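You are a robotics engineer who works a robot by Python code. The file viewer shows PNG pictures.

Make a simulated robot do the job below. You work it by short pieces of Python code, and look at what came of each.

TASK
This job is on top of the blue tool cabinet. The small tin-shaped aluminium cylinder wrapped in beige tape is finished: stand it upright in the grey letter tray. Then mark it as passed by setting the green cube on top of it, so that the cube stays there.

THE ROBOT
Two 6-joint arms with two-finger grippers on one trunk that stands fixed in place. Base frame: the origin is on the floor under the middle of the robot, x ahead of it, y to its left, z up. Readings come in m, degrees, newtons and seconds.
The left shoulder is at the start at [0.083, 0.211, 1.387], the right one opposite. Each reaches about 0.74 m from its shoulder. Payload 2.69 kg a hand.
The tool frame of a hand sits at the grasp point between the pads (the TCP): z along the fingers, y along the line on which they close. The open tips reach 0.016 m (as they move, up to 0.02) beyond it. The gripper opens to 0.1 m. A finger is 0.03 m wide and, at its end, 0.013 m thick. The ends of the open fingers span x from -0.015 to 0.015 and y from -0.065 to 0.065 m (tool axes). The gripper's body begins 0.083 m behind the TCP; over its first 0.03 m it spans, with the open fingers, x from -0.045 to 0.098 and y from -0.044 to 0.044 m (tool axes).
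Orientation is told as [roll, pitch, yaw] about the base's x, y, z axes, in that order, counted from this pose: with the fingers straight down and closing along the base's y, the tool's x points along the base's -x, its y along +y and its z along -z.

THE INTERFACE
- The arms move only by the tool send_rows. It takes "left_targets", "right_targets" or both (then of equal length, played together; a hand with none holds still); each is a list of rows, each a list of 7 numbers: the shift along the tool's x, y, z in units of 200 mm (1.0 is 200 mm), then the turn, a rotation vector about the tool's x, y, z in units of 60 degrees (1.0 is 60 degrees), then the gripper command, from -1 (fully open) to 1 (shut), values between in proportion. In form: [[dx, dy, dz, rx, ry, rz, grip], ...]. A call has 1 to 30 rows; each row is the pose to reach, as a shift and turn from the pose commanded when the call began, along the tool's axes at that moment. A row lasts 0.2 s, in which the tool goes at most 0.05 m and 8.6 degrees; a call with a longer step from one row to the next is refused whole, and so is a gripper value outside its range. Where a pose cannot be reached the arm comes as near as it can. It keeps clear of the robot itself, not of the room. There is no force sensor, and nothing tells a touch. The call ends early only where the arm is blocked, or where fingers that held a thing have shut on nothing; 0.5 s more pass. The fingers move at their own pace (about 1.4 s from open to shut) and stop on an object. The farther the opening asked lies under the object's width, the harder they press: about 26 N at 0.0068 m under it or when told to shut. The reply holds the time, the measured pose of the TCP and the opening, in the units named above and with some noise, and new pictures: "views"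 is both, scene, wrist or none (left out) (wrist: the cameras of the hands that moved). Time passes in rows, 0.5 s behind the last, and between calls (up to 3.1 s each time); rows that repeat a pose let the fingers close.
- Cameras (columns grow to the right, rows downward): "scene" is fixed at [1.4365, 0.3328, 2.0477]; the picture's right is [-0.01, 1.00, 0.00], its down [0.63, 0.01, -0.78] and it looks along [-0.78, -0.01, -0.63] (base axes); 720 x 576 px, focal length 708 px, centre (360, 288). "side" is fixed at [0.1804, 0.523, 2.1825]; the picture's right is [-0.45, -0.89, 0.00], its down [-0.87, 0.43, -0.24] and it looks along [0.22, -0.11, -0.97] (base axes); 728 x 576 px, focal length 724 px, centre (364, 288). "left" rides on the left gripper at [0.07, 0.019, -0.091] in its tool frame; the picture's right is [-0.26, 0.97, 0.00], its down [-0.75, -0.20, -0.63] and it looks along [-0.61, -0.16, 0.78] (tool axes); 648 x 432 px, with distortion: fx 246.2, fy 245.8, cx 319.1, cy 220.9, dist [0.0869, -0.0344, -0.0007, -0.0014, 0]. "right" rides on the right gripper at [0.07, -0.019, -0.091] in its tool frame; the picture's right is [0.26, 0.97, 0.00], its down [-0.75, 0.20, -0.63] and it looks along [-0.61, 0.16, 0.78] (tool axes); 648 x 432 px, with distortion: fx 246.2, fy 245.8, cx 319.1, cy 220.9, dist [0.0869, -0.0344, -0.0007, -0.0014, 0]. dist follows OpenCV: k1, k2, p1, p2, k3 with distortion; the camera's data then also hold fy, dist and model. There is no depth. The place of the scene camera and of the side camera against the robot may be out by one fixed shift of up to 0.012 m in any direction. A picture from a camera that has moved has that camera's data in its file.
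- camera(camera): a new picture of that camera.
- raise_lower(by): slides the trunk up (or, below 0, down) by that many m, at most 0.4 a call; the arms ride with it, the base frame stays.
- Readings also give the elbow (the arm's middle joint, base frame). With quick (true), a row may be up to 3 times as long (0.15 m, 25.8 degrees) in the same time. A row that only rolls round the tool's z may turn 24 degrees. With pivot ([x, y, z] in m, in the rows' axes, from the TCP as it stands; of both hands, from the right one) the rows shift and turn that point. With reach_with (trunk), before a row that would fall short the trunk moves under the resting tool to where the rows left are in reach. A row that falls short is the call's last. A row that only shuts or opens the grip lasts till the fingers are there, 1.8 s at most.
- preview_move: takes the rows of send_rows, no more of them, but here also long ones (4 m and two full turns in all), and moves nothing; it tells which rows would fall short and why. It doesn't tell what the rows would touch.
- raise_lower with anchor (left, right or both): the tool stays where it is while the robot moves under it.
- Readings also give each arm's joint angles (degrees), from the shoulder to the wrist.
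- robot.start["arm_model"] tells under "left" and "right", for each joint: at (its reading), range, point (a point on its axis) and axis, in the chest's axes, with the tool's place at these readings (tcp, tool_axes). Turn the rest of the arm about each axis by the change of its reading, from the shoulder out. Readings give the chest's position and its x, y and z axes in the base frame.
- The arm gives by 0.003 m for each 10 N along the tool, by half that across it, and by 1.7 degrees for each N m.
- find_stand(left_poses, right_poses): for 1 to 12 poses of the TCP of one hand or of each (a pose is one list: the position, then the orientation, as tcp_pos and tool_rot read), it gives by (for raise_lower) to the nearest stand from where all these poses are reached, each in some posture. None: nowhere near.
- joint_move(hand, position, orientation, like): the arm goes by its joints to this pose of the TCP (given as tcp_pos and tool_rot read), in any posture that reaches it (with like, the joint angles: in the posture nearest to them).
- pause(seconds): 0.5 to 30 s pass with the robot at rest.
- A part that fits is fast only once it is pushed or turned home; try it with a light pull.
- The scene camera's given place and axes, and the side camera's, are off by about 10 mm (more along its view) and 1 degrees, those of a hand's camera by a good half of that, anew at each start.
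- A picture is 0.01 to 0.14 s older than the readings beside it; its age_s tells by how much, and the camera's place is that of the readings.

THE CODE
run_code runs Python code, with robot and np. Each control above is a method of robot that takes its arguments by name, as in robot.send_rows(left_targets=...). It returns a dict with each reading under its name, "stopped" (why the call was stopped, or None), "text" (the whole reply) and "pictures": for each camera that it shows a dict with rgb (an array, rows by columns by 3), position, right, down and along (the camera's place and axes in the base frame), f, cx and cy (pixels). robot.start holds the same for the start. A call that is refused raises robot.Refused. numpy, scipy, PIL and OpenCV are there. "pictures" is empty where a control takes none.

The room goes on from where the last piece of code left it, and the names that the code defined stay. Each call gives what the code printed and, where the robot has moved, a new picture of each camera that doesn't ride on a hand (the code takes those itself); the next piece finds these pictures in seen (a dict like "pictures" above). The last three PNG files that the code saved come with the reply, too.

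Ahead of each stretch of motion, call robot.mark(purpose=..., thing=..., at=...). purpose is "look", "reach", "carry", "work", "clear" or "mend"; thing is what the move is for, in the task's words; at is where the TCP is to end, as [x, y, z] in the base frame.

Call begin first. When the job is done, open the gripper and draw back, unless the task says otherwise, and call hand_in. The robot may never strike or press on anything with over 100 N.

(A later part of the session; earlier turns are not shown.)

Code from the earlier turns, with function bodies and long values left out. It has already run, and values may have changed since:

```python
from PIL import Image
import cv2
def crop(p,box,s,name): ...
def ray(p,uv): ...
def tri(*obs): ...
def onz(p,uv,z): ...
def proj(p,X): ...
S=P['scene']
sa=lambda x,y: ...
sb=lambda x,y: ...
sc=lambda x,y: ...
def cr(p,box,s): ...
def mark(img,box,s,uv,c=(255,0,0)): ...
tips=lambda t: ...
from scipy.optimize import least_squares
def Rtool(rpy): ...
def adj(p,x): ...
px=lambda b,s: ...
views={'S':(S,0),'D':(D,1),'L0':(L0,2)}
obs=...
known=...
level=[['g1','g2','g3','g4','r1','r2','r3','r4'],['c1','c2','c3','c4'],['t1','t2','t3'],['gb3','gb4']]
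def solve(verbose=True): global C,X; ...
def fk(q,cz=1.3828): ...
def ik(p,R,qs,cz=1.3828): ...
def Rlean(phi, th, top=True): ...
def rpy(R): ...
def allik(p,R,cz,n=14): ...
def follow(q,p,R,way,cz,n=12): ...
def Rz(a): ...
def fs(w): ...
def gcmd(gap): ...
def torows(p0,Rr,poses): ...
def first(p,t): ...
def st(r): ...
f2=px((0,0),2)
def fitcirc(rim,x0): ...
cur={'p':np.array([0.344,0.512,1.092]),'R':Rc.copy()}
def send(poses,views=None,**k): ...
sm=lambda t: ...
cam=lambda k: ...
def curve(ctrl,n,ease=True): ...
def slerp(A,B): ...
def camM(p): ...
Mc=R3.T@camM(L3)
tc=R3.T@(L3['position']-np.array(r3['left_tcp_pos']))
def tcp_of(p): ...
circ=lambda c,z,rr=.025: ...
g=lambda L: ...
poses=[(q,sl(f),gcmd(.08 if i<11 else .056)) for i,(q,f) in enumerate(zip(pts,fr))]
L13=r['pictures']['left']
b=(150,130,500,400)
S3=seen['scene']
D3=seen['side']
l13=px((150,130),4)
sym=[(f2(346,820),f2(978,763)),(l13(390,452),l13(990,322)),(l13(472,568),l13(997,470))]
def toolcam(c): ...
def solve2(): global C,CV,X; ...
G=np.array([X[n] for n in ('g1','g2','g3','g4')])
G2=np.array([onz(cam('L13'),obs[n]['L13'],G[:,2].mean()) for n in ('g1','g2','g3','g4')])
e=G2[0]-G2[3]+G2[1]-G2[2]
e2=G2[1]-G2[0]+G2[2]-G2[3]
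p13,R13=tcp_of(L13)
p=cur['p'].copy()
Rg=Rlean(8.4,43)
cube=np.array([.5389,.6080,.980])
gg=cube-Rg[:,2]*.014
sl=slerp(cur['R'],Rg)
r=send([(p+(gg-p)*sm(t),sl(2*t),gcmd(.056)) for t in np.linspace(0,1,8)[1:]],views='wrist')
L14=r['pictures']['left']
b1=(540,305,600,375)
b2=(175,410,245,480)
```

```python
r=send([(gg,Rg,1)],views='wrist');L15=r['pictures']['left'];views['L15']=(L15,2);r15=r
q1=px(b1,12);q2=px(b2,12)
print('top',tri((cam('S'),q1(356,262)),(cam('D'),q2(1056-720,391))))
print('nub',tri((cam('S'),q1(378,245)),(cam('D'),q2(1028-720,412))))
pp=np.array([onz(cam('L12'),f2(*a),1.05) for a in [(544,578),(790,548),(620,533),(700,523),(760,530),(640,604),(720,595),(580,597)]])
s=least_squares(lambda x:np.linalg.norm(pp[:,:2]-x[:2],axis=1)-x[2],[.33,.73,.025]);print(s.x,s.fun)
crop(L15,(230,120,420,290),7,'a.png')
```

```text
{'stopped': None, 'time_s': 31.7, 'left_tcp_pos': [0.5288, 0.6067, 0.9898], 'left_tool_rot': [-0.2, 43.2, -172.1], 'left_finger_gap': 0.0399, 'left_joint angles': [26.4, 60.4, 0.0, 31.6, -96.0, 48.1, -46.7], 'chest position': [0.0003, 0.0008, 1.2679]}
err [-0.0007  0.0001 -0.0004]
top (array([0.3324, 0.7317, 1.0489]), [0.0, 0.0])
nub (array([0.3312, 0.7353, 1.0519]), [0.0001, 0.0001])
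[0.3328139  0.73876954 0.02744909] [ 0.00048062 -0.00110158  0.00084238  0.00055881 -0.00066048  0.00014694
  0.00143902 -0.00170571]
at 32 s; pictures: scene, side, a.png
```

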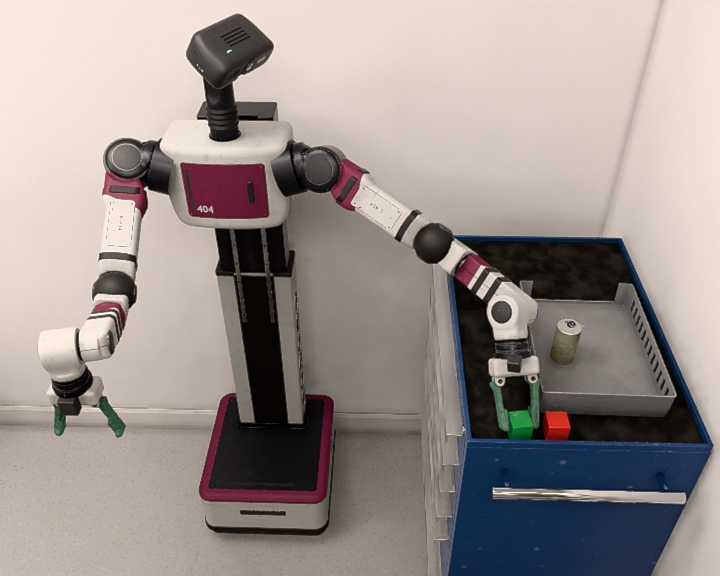

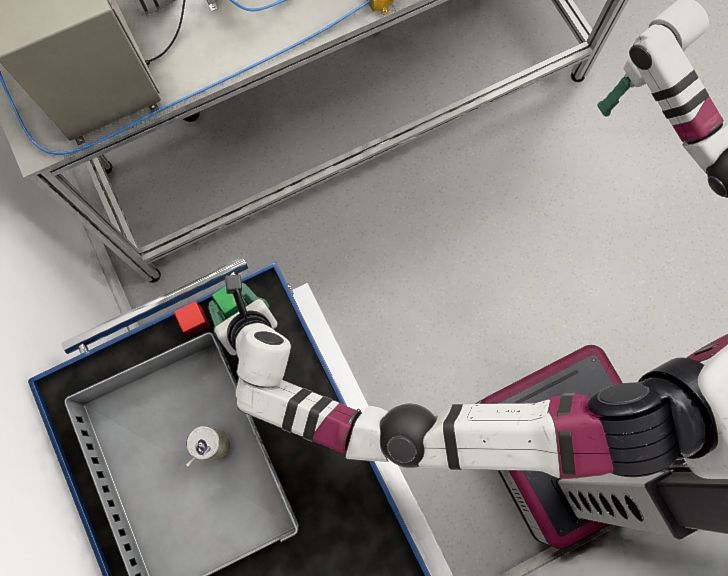

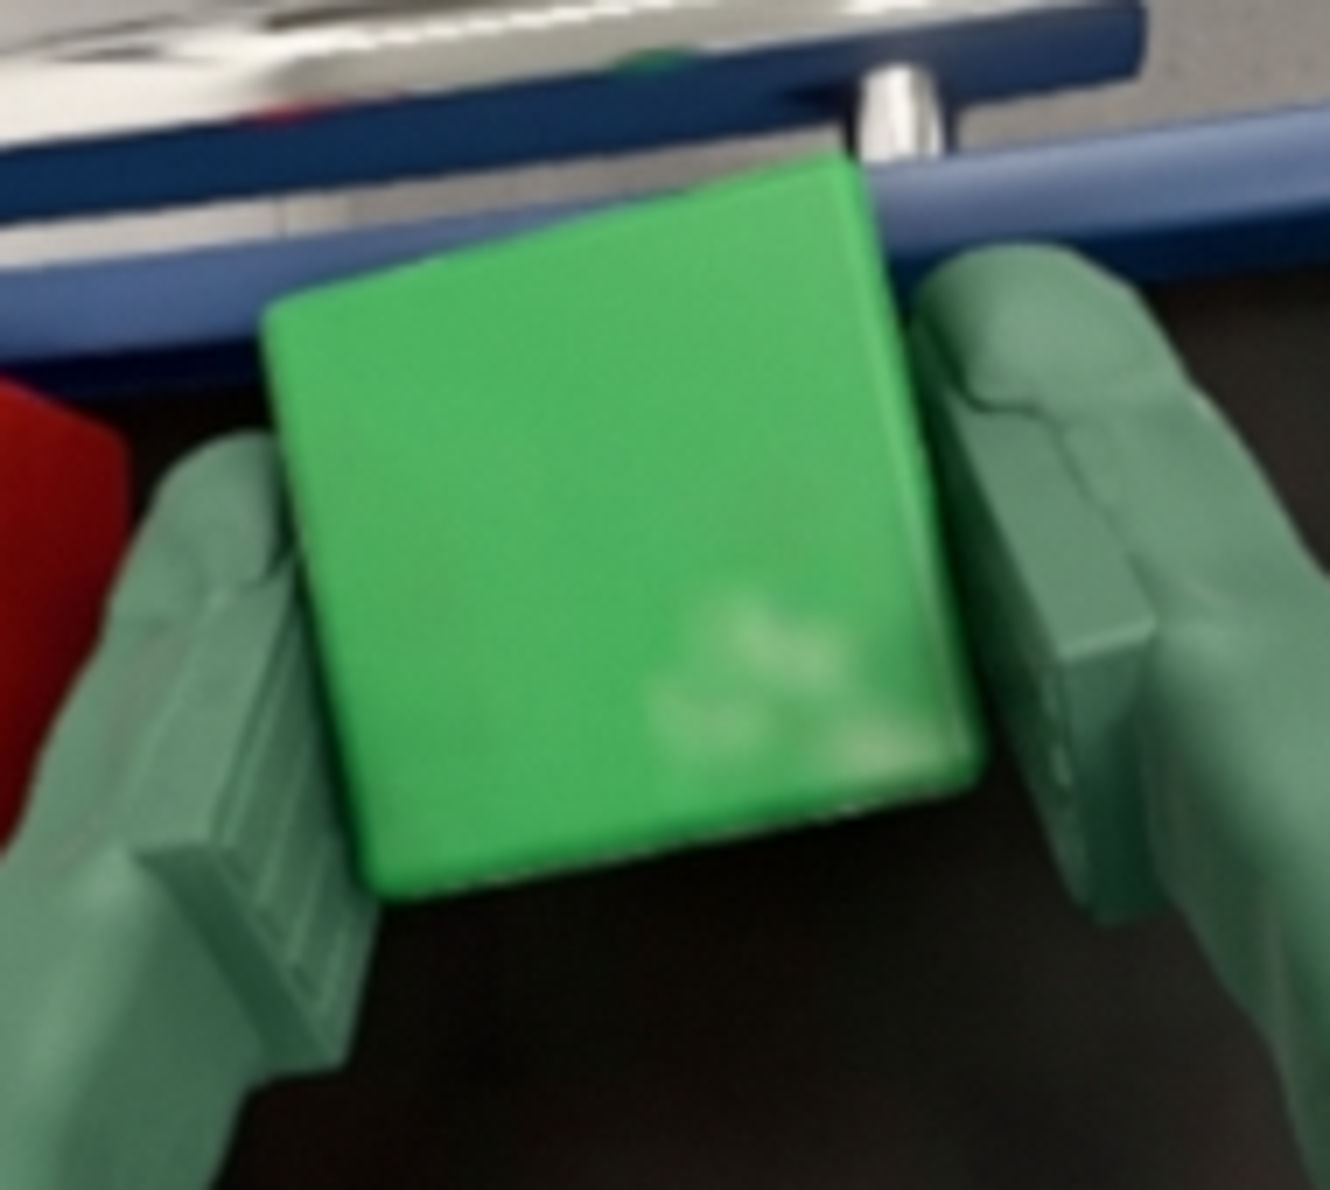

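```python
l15=px((230,120),7)
Gc=np.array([onz(cam('L15'),l15(*a),.998) for a in [(855,145),(258,307),(378,908),(985,785)]]);print(Gc,Gc.mean(0))
R15=Rtool(r15['left_tool_rot']);p15=np.array(r15['left_tcp_pos'])
off=R15.T@(Gc.mean(0)-[0,0,.04]-p15)
cur['p']=p15+[.0003,0,0];cur['R']=R15
Rp=Rz(6)@R15
aim=np.array([.3333,.7290,1.052]);pl=aim-Rp@off;print(pl)
hov=pl+[0,0,.013];p=cur['p'].copy()
pts,ts=curve([p,p+[-.004,-.002,.055],[.505,.607,1.108],[.42,.665,1.115],pl+[.008,-.005,.035],hov],20)
sl=slerp(R15,Rp);poses=[(q,sl((t-.25)/.65),1) for q,t in zip(pts,ts)]
ret=[(pl,Rp,1),(pl+[-.02,-.006,.04],Rlean(12,38),1),(pl+[-.02,-.04,.08],Rlean(8,22),1),(pl+[0,-.1,.1],Rlean(8,10),1)]
print(robot.preview_move(left_targets=torows(cur['p'],cur['R'],poses+ret))['text'])
follow(np.array(r15['left_joint angles']),p,R15,[(a.round(3),b) for a,b,_ in poses+ret],1.268,2)
```

```text
[[0.5609 0.5903 0.998 ]
 [0.5551 0.6302 0.998 ]
 [0.5149 0.624  0.998 ]
 [0.5205 0.585  0.998 ]] [0.53785  0.607375 0.998   ]
[0.32437013 0.72738272 1.0838    ]
left hand would fall short: row 22, 23, 24 (row 22: the arm can't take that pose from this posture; short by 0.01 m and 1.0 degrees; another posture of the arm reaches the last pose; with reach_with the robot looks for a place from which the rows are in reach)
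   [0.529 0.606 0.996] [26, 61, 0, 33, -96, 49, -45] 0.0 elbow [0.19 0.45 1.16]
   [0.528 0.606 1.005] [26, 62, 0, 35, -97, 49, -43] 0.0 elbow [0.19 0.46 1.17]
   [0.526 0.606 1.017] [25, 64, 0, 37, -97, 51, -41] 0.0 elbow [0.19 0.46 1.17]
   [0.524 0.606 1.031] [24, 65, 0, 40, -97, 52, -38] 0.0 elbow [0.18 0.47 1.18]
   [0.521 0.606 1.048] [24, 68, 0, 43, -97, 54, -36] 0.0 elbow [0.18 0.47 1.19]
   [0.515 0.608 1.065] [22, 70, 0, 45, -96, 55, -34] 0.0 elbow [0.17 0.48 1.19]
   [0.505 0.611 1.083] [20, 73, 0, 48, -93, 56, -31] 0.0 elbow [0.16 0.48 1.21]
   [0.491 0.619 1.097] [17, 77, 0, 50, -89, 56, -31] 0.0 elbow [0.14 0.49 1.22]
   [0.474 0.629 1.106] [12, 80, 0, 51, -84, 55, -31] 0.0 elbow [0.13 0.49 1.23]
   [0.456 0.641 1.111] [7, 83, 0, 51, -78, 53, -33] 0.0 elbow [0.11 0.5  1.24]
   [0.437 0.653 1.113] [1, 86, 0, 51, -70, 51, -36] 0.0 elbow [0.1  0.5  1.25]
   [0.419 0.665 1.114] [-5, 88, 0, 51, -62, 49, -40] 0.0 elbow [0.09 0.5  1.26]
   [0.401 0.677 1.115] [-12, 91, 0, 51, -53, 47, -44] 0.0 elbow [0.08 0.5  1.27]
   [0.384 0.688 1.116] [-19, 93, 0, 51, -44, 45, -49] 0.0 elbow [0.07 0.5  1.28]
   [0.369 0.699 1.116] [-23, 93, 0, 50, -37, 44, -54] 0.0 elbow [0.06 0.5  1.28]
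   [0.355 0.708 1.114] [-28, 94, 0, 49, -31, 44, -58] 0.0 elbow [0.05 0.5  1.29]
   [0.343 0.716 1.112] [-30, 94, 0, 48, -27, 44, -61] 0.0 elbow [0.05 0.5  1.28]
   [0.333 0.722 1.107] [-30, 93, 0, 46, -26, 45, -63] 0.0 elbow [0.05 0.5  1.28]
   [0.327 0.726 1.102] [-29, 91, 0, 44, -28, 47, -64] 0.0 elbow [0.05 0.5  1.27]
   [0.324 0.727 1.097] [-28, 90, 0, 44, -28, 47, -65] 0.0 elbow [0.04 0.5  1.27]
   [0.324 0.727 1.084] [-25, 88, 0, 43, -32, 47, -65] 0.0 elbow [0.05 0.5  1.26]
   [0.304 0.721 1.124] [-50, 102, 0, 47, -4, 49, -73] 0.0022 elbow [0.05 0.5  1.32]
   [0.304 0.687 1.164] [-29, 106, 0, 37, -40, 73, -54] 0.0047 elbow [0.08 0.49 1.34]
   [0.324 0.627 1.184] [-20, 112, 0, 48, -55, 82, -36] 0.0034 elbow [0.1  0.48 1.37]
at 32 s; pictures: scene, side
```

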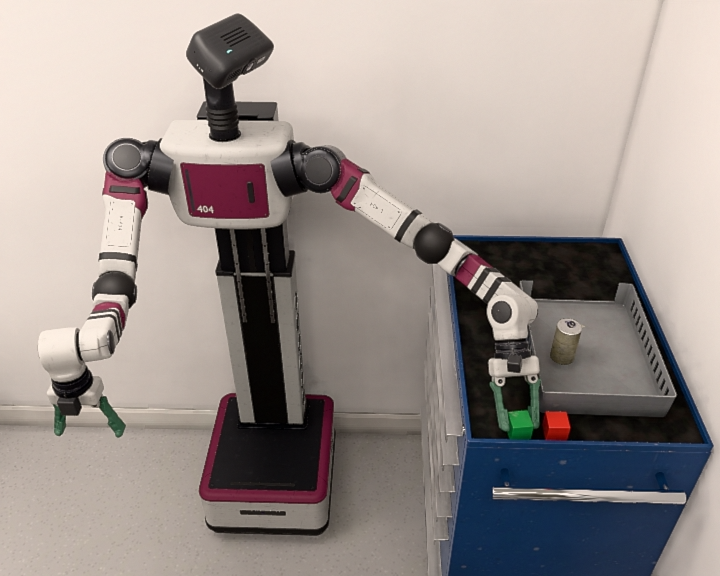

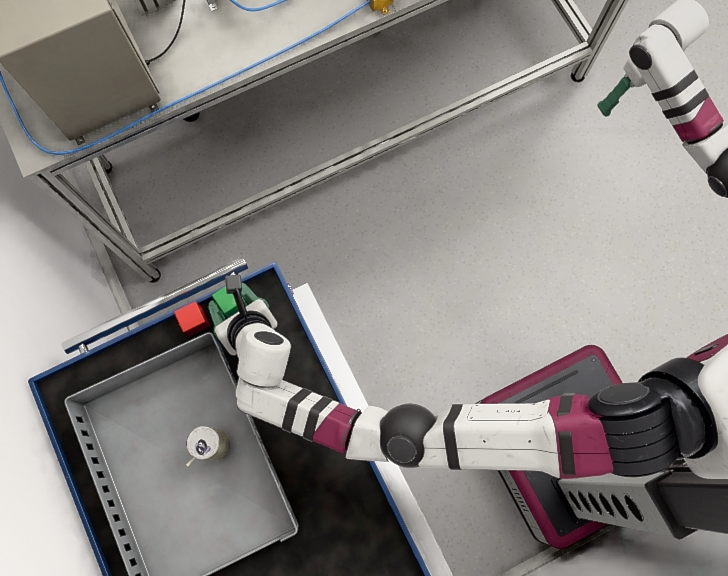

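```python
Rp=Rz(2.5)@R15;pl=aim-Rp@off;hov=pl+[0,0,.012]
pts,ts=curve([p,p+[-.004,-.002,.055],[.505,.607,1.106],[.42,.665,1.112],pl+[.008,-.005,.033],hov],20)
sl=slerp(R15,Rp);poses=[(q,sl((t-.25)/.65),1) for q,t in zip(pts,ts)]
pv=robot.preview_move(left_targets=torows(cur['p'],cur['R'],poses+[(pl-[0,0,.004],Rp,1)]))['text'];print(pv)
if 'every row' in pv:
    robot.mark(purpose='carry',thing='green cube',at=pl.round(4).tolist())
    r16=send(poses)
    L16=robot.camera(camera='left')['pictures']['left'];views['L16']=(L16,2);print(tcp_of(L16)[0],rpy(tcp_of(L16)[1]))
    b=(230,120,420,290);a=np.linspace(0,2*np.pi,24)
    Image.fromarray(mark(cr(L16,b,7),b,7,proj(cam('L16'),circ([.3324,.7317],1.049)))).save('a.png')
    S4=robot.camera(camera='scene')['pictures']['scene'];D4=robot.camera(camera='side')['pictures']['side']
    b1=(530,280,620,370);b2=(160,400,250,490)
    Image.fromarray(np.hstack([cr(S4,b1,9),cr(D4,b2,9)])).save('b.png')
```

```text
every row is in reach
{'stopped': None, 'time_s': 36.2, 'left_tcp_pos': [0.326, 0.7287, 1.096], 'left_tool_rot': [-0.1, 43.4, -169.4], 'left_finger_gap': 0.0399, 'left_joint angles': [-20.8, 87.8, 0.0, 37.7, -34.1, 53.7, -67.8], 'chest position': [0.0, 0.0008, 1.2679]}
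err [0.0017 0.0008 0.0002]
[0.32482978 0.72691578 1.0960428 ] [ 1.77336383e-02  4.33118296e+01 -1.69326481e+02]
at 36 s; pictures: scene, side, a.png, b.png
```

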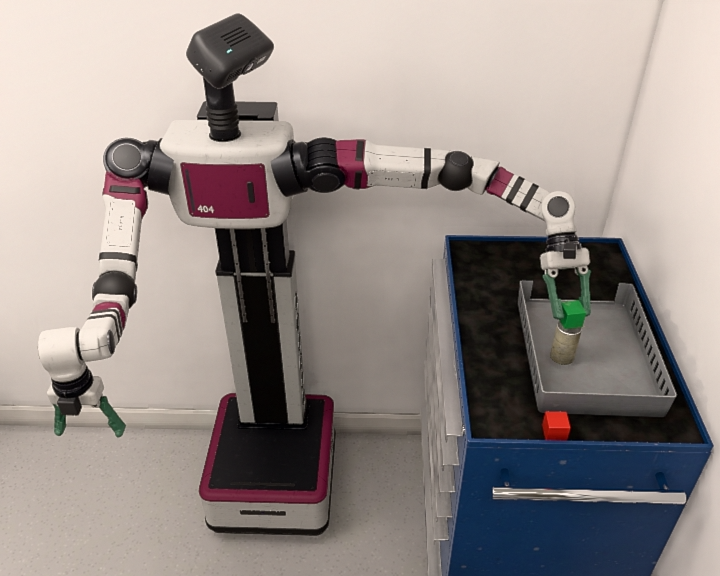

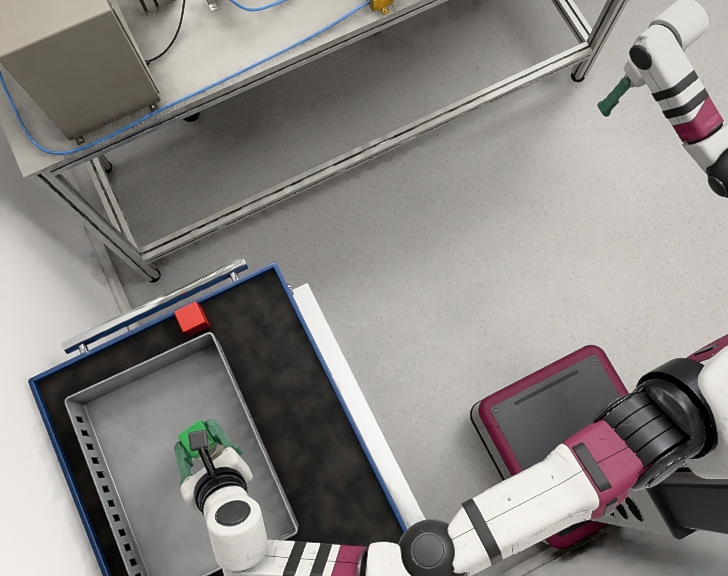

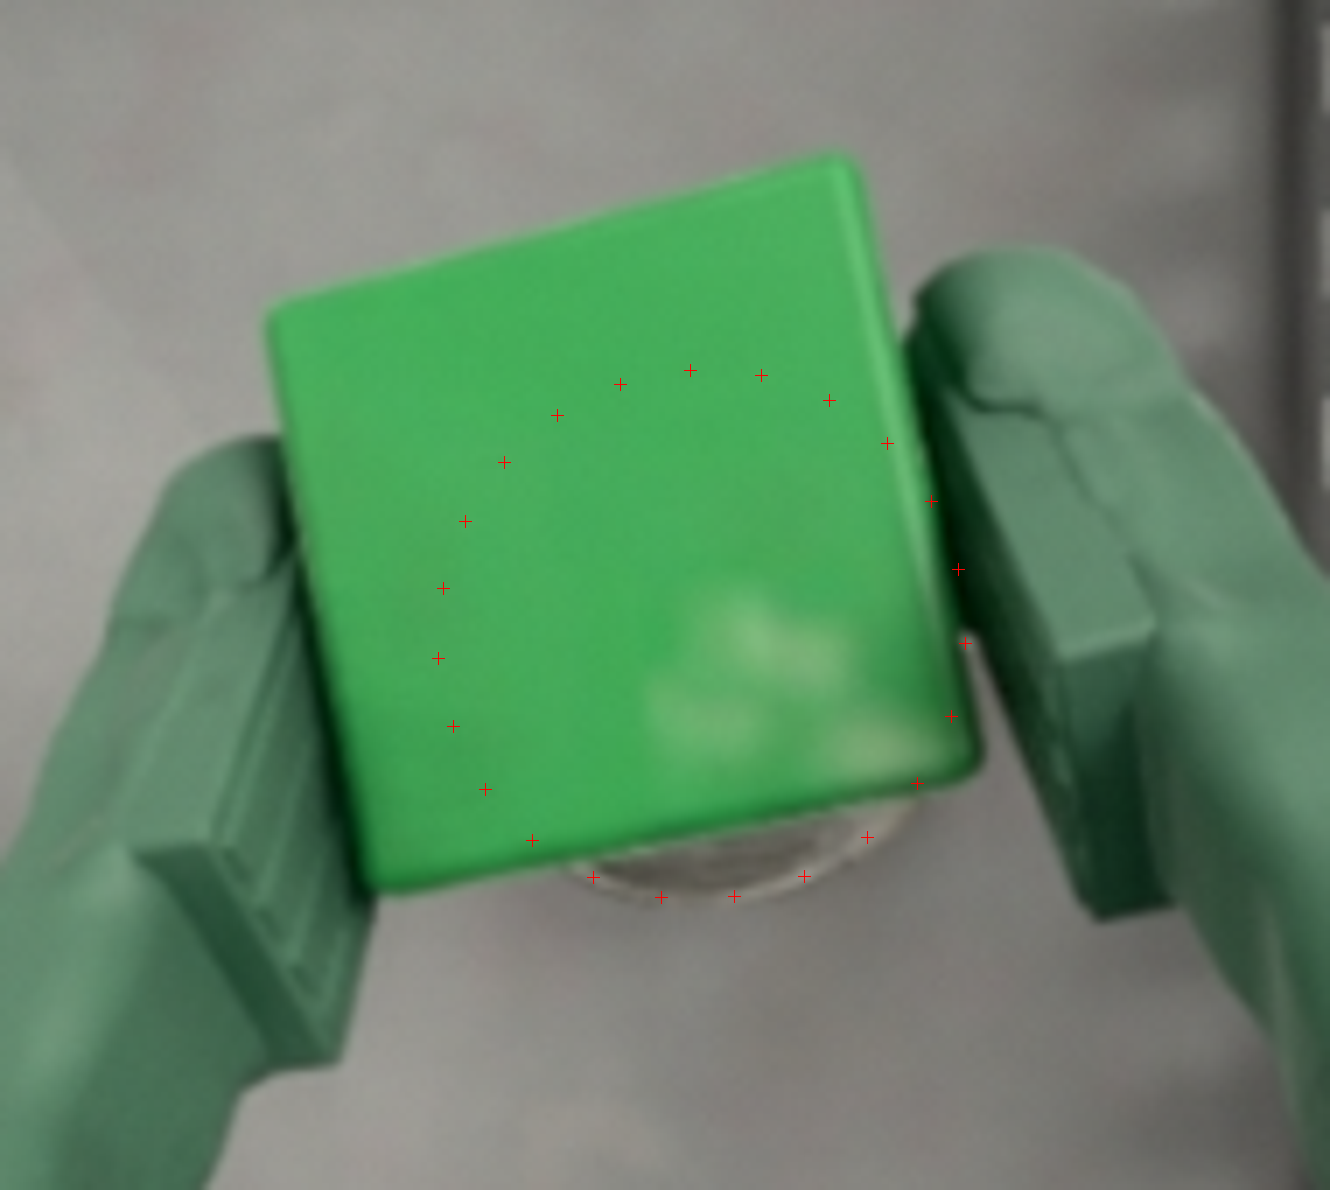

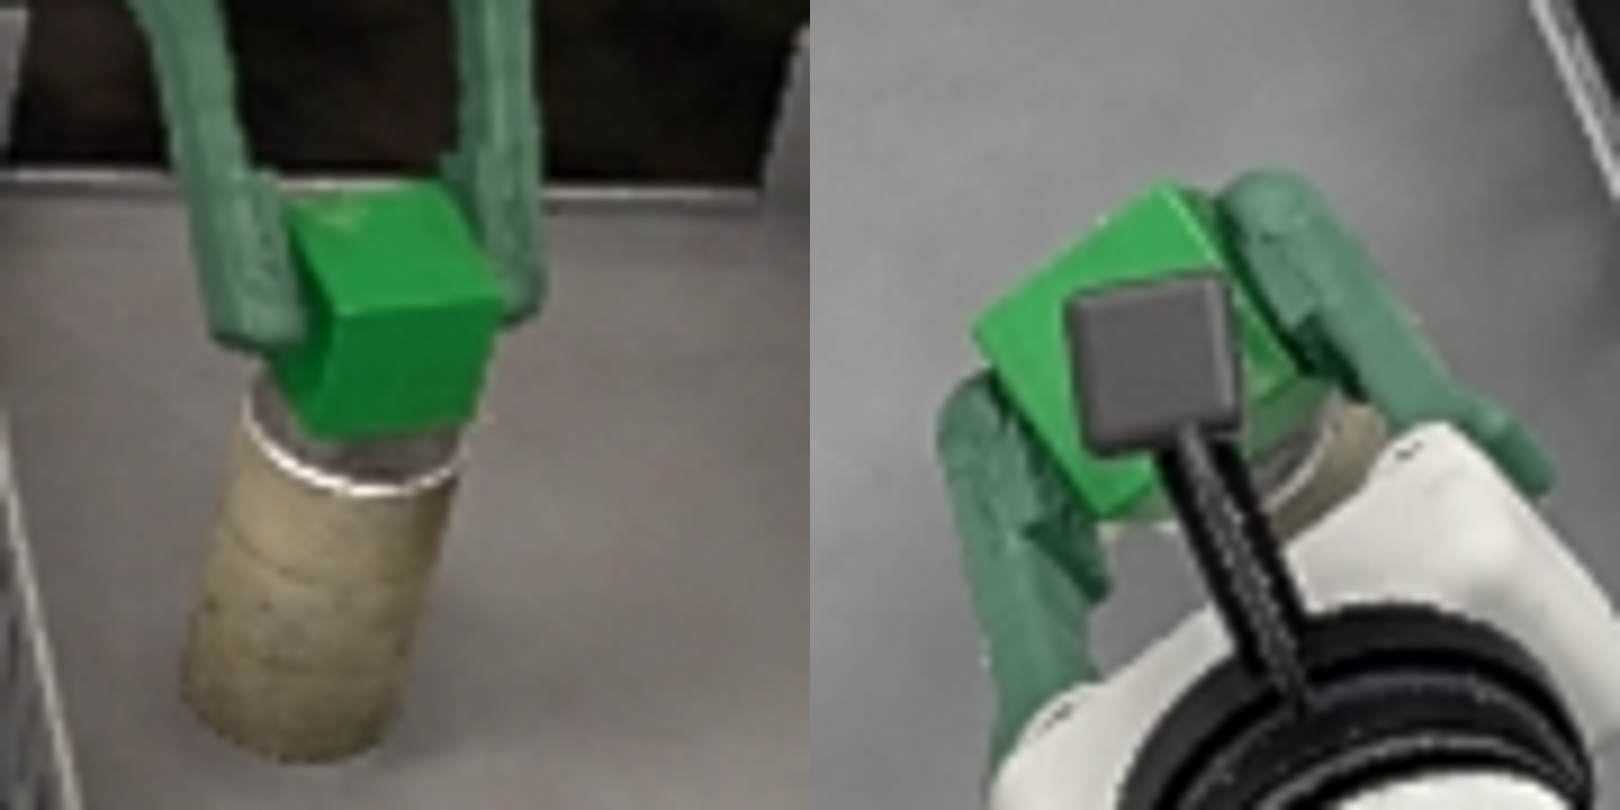

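```python
q1=px(b1,9);q2=px(b2,9)
T=np.array([tri((cam('S'),q1(*u)),(cam('D'),q2(v[0]-810,v[1])))[0] for u,v in [((338,313),(1166,180)),((508,298),(970,330)),((440,180),(1103,515)),((280,195),(1300,365))]])
print(T,T.mean(0))
d=np.array([.3333,.7287])-T.mean(0)[:2];print(d, 'gap to flat',T[:,2].mean()-.04-1.049)
d=np.clip(d,-.002,.002)
p=cur['p'].copy();pl=p+[d[0],d[1],-.0135]
r17=send([(p+(pl-p)*sm(t),Rp,1) for t in np.linspace(0,1,6)[1:]])
L17=robot.camera(camera='left')['pictures']['left'];print(tcp_of(L17)[0])
S5=robot.camera(camera='scene')['pictures']['scene'];D5=robot.camera(camera='side')['pictures']['side']
Image.fromarray(np.hstack([cr(S5,b1,9),cr(D5,b2,9)])).save('b.png')
crop(L17,(230,120,420,290),7,'a.png')
```

```text
[[0.357  0.7131 1.1031]
 [0.3496 0.7518 1.102 ]
 [0.3126 0.7438 1.105 ]
 [0.3199 0.706  1.1058]] [0.334775 0.728675 1.103975]
[-1.475e-03  2.500e-05] gap to flat 0.01497499999999996
{'stopped': None, 'time_s': 37.4, 'left_tcp_pos': [0.324, 0.728, 1.0844], 'left_tool_rot': [-0.4, 43.4, -169.6], 'left_finger_gap': 0.0399, 'left_joint angles': [-19.5, 86.0, 0.0, 37.1, -35.6, 53.4, -68.8], 'chest position': [-0.0003, 0.0, 1.268]}
err [0.0012 0.     0.0021]
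[0.32257479 0.72552653 1.08590785]
at 37 s; pictures: scene, side, b.png, a.png
```

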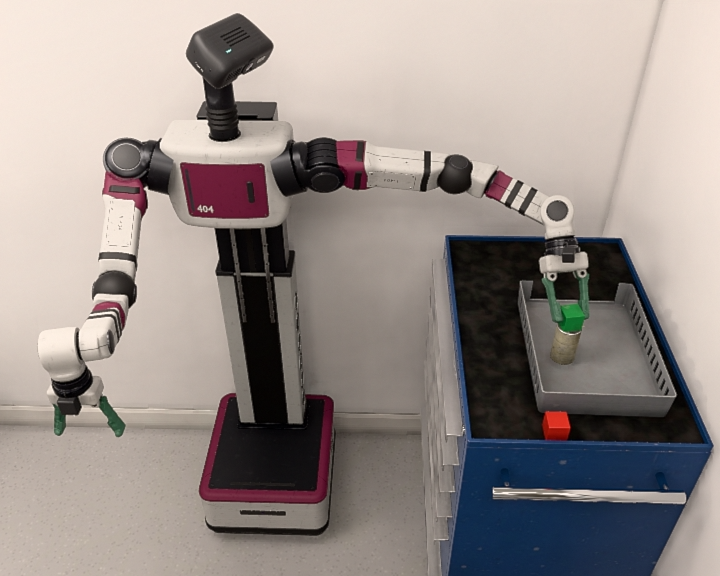

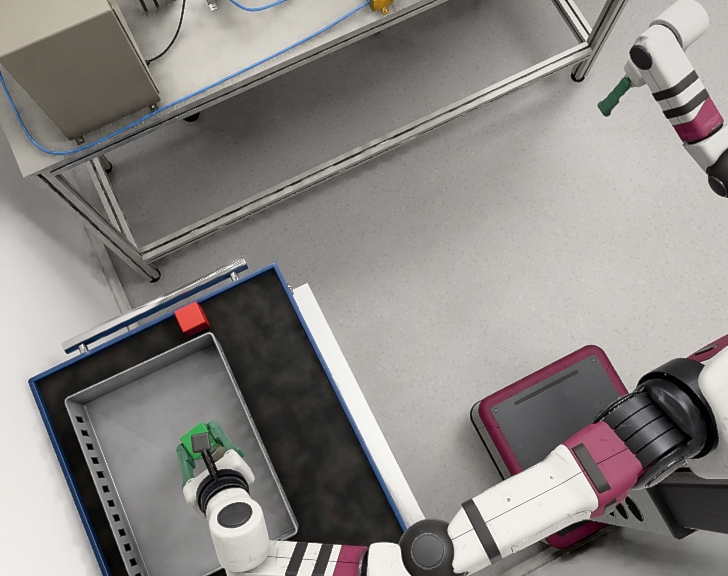

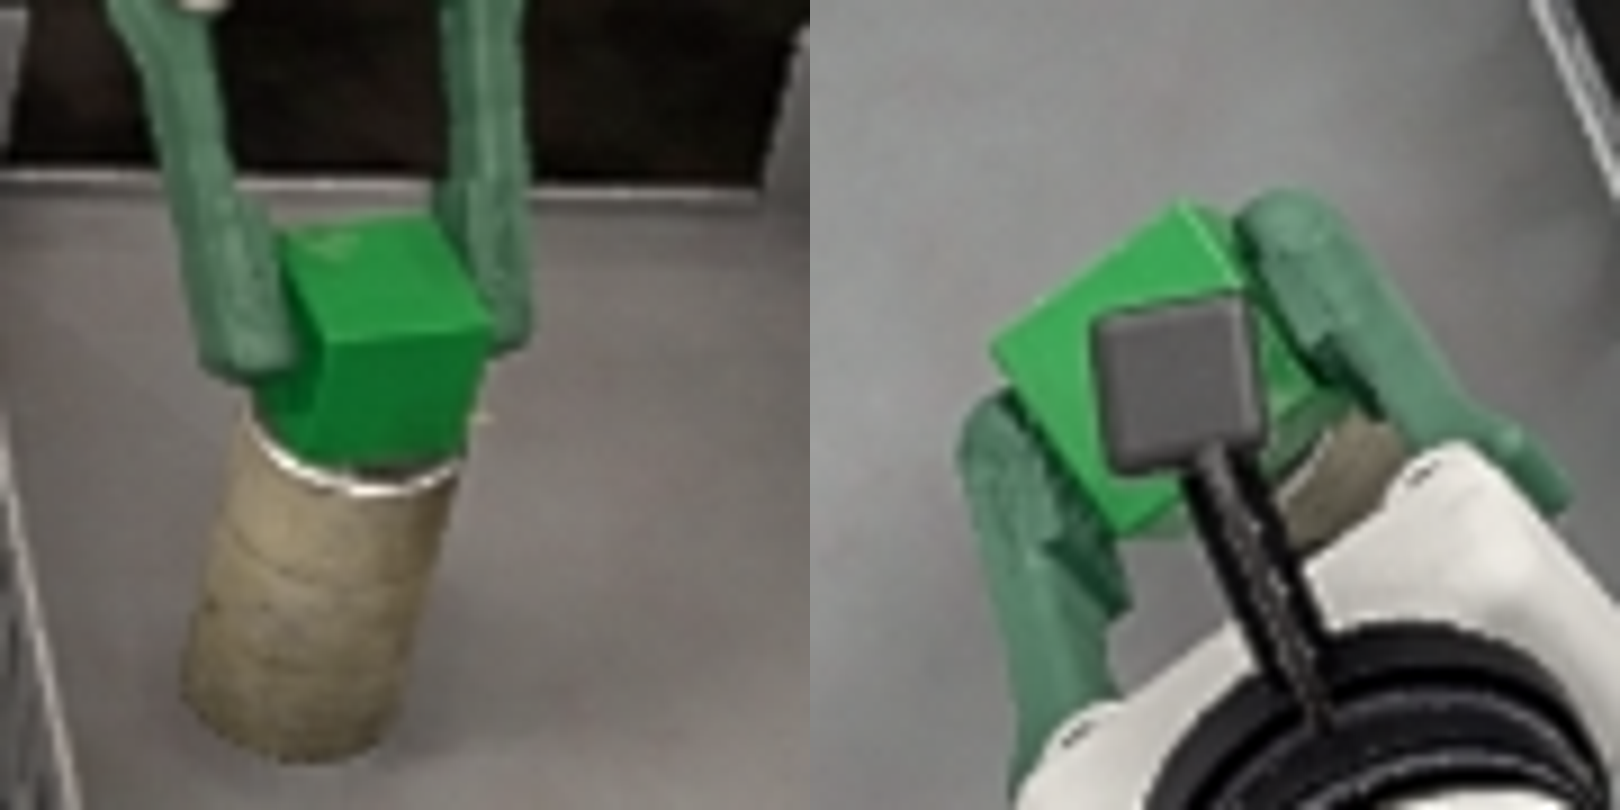

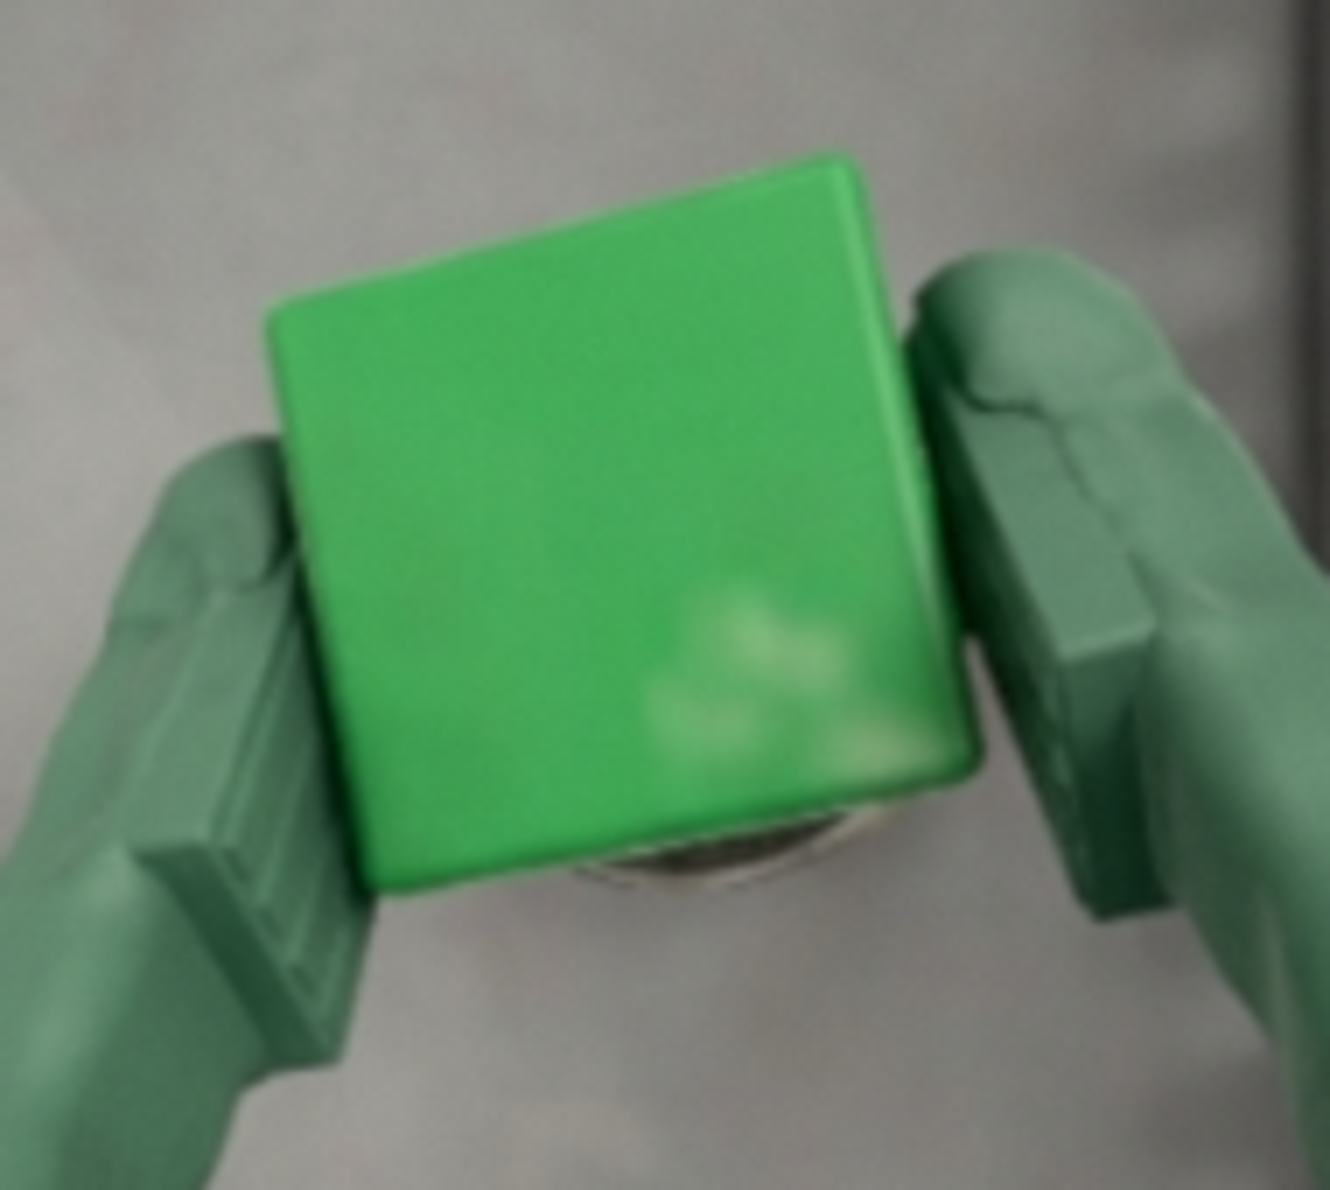

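```python
robot.mark(purpose='clear',thing='green cube',at=(pl+[0,0,.11]).round(4).tolist())
r=send([(pl,Rp,gcmd(.075))])
L18=robot.camera(camera='left')['pictures']['left'];print(tcp_of(L18)[0])
S6=robot.camera(camera='scene')['pictures']['scene'];D6=robot.camera(camera='side')['pictures']['side']
Image.fromarray(np.hstack([cr(S6,b1,9),cr(D6,b2,9)])).save('b.png')
crop(L18,(190,110,460,300),5,'a.png')
```

```text
{'stopped': None, 'time_s': 38.3, 'left_tcp_pos': [0.3235, 0.7281, 1.0838], 'left_tool_rot': [-0.4, 43.4, -169.6], 'left_finger_gap': 0.0748, 'left_joint angles': [-19.7, 85.9, 0.0, 37.3, -35.5, 53.1, -68.9], 'chest position': [-0.0002, 0.0004, 1.2679]}
err [0.0007 0.0001 0.0015]
[0.32291044 0.7261405  1.08388803]
at 38 s; pictures: scene, side, b.png, a.png
```

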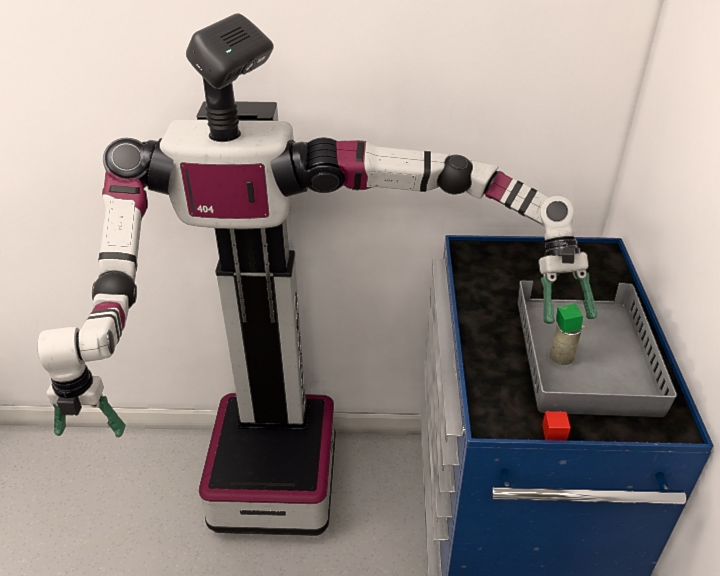

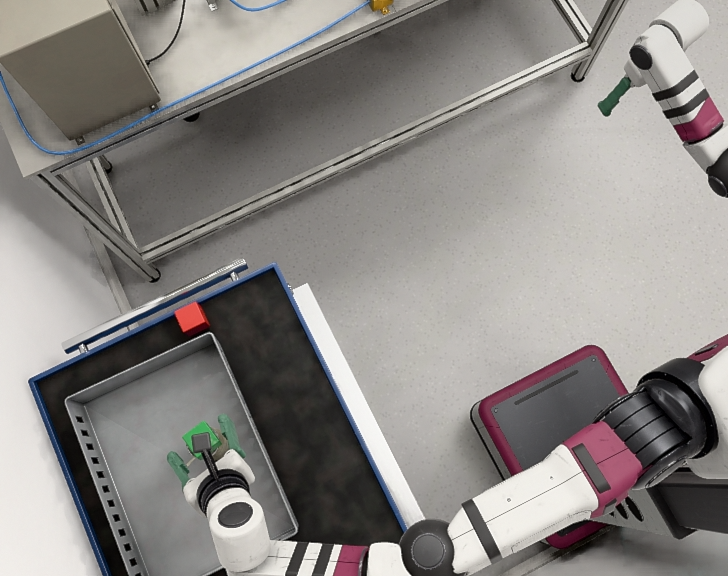

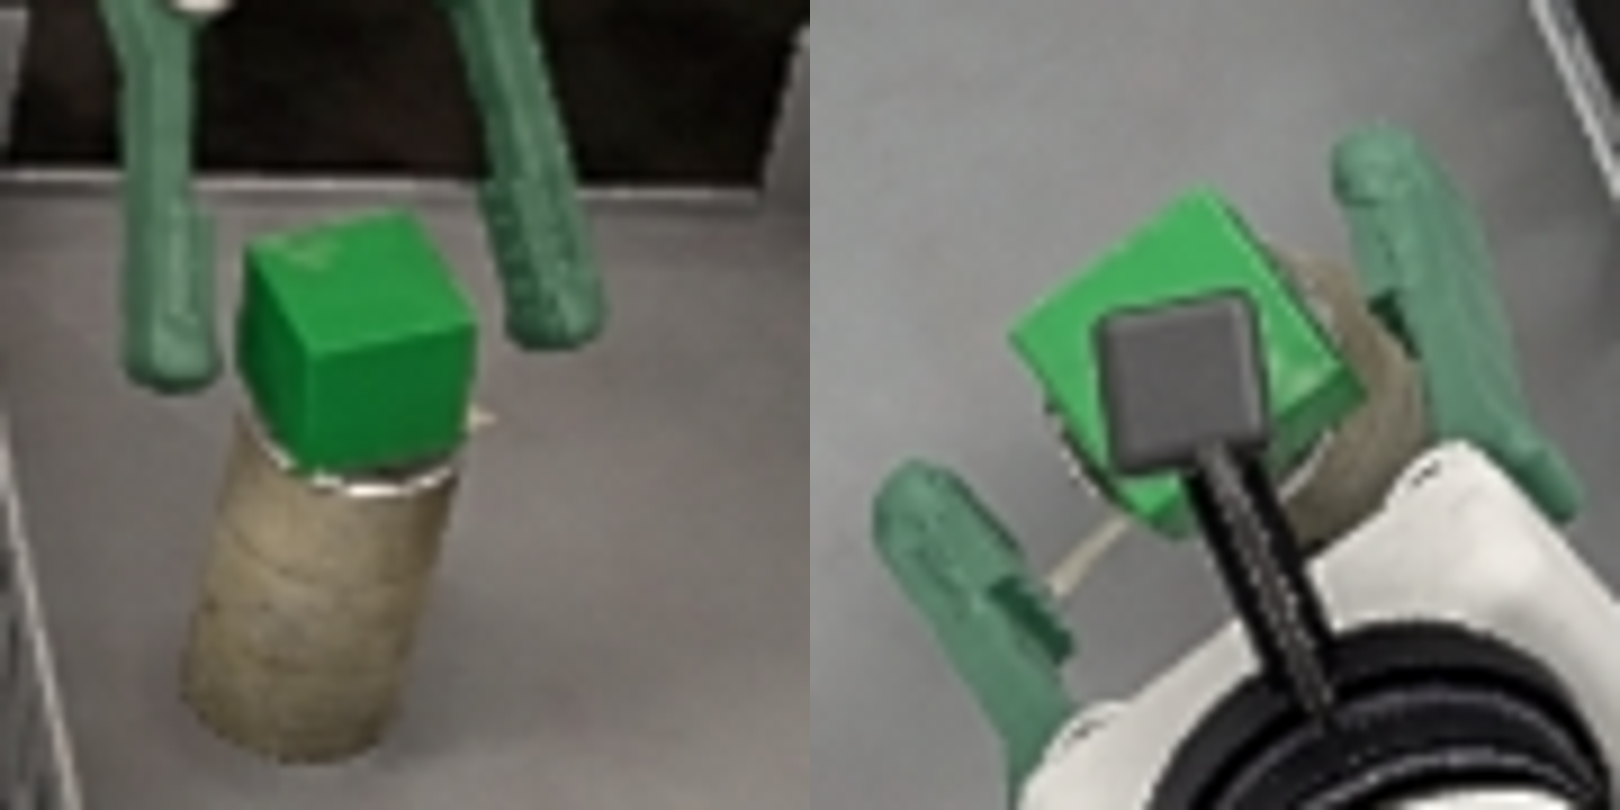

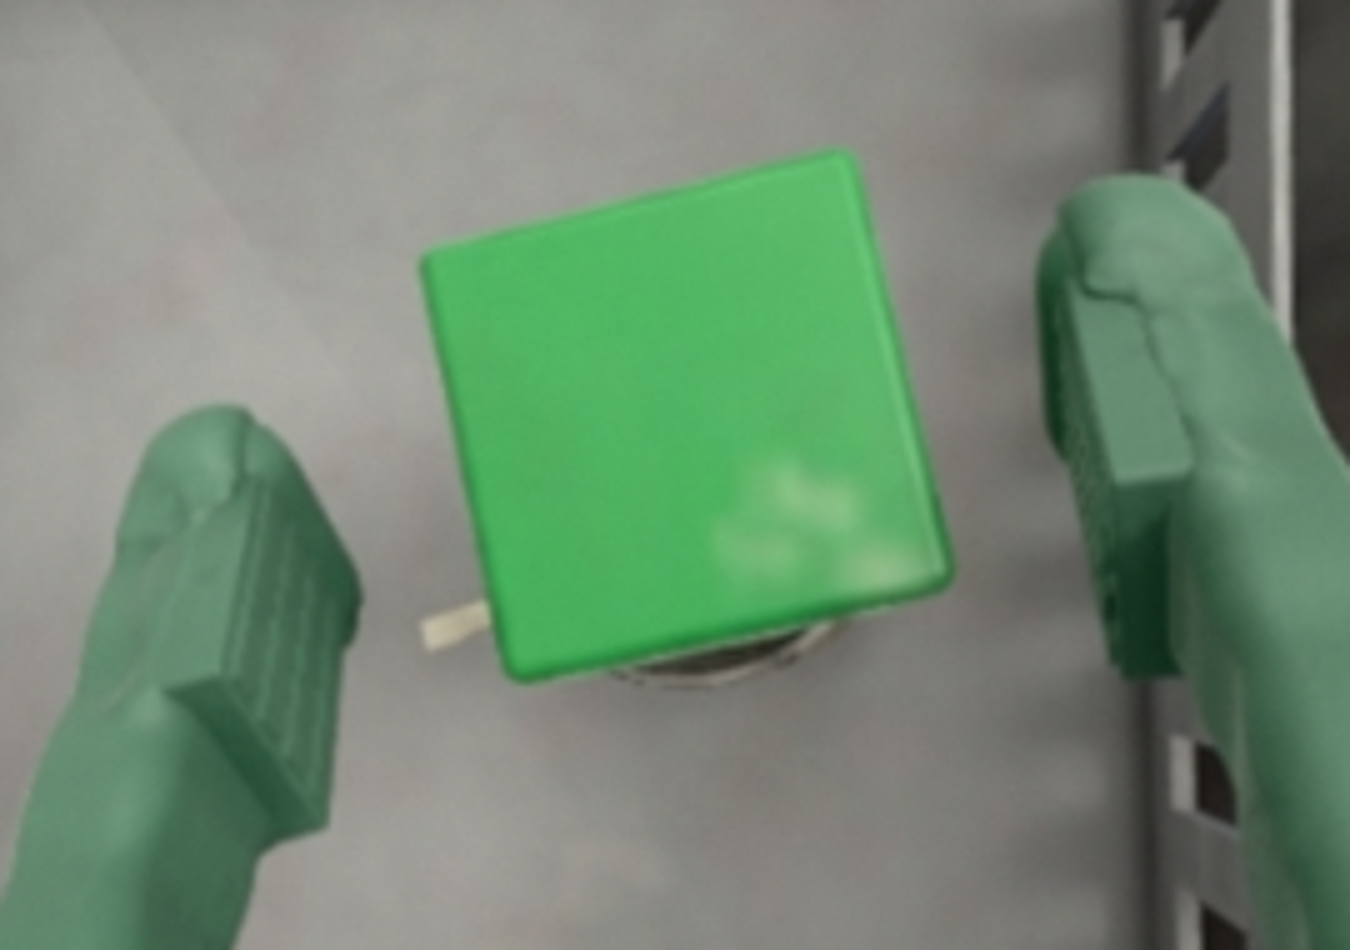

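```python
r=robot.raise_lower(by=.112);st(r)
def gcent(p):
    im=p['rgb'].astype(int);m=((im[...,1]-im[...,0]>65)&(im[...,1]>130)).astype(np.uint8)
    n,lab,stt,cen=cv2.connectedComponentsWithStats(m);i=1+np.argmax(stt[1:,4]);return cen[i].round(2),stt[i,4]
def snap():
    L=robot.camera(camera='left')['pictures']['left'];Dd=robot.camera(camera='side')['pictures']['side'];Ss=robot.camera(camera='scene')['pictures']['scene']
    c,ar=gcent(L);print(c,ar,onz(adj(L,C[2]),c,1.092));return L,Dd,Ss
A=snap();robot.pause(seconds=2);B=snap()
Image.fromarray(np.hstack([cr(s_,b1,6) for s_ in (S6,A[2],B[2])])).save('a.png')
b=(250,110,400,260)
Image.fromarray(np.hstack([cr(A[0],b,5),cr(B[0],b,5)])).save('b.png')
b=(440,270,700,460)
Image.fromarray(np.vstack([cr(S,b,3),cr(B[2],b,3)])).save('c.png')
```

```text
{'stopped': None, 'time_s': 40.3, 'left_tcp_pos': [0.3232, 0.7264, 1.1948], 'left_tool_rot': [-0.4, 43.4, -169.6], 'left_finger_gap': 0.0748, 'left_joint angles': [-19.7, 85.8, 0.0, 37.5, -35.5, 52.9, -68.9], 'chest position': [0.0005, 0.0008, 1.3797]}
[345.23 213.75] 1879 [0.3323 0.7253 1.092 ]
[345.24 213.76] 1849 [0.3323 0.7257 1.092 ]
at 42 s; pictures: scene, side, a.png, b.png, c.png
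```

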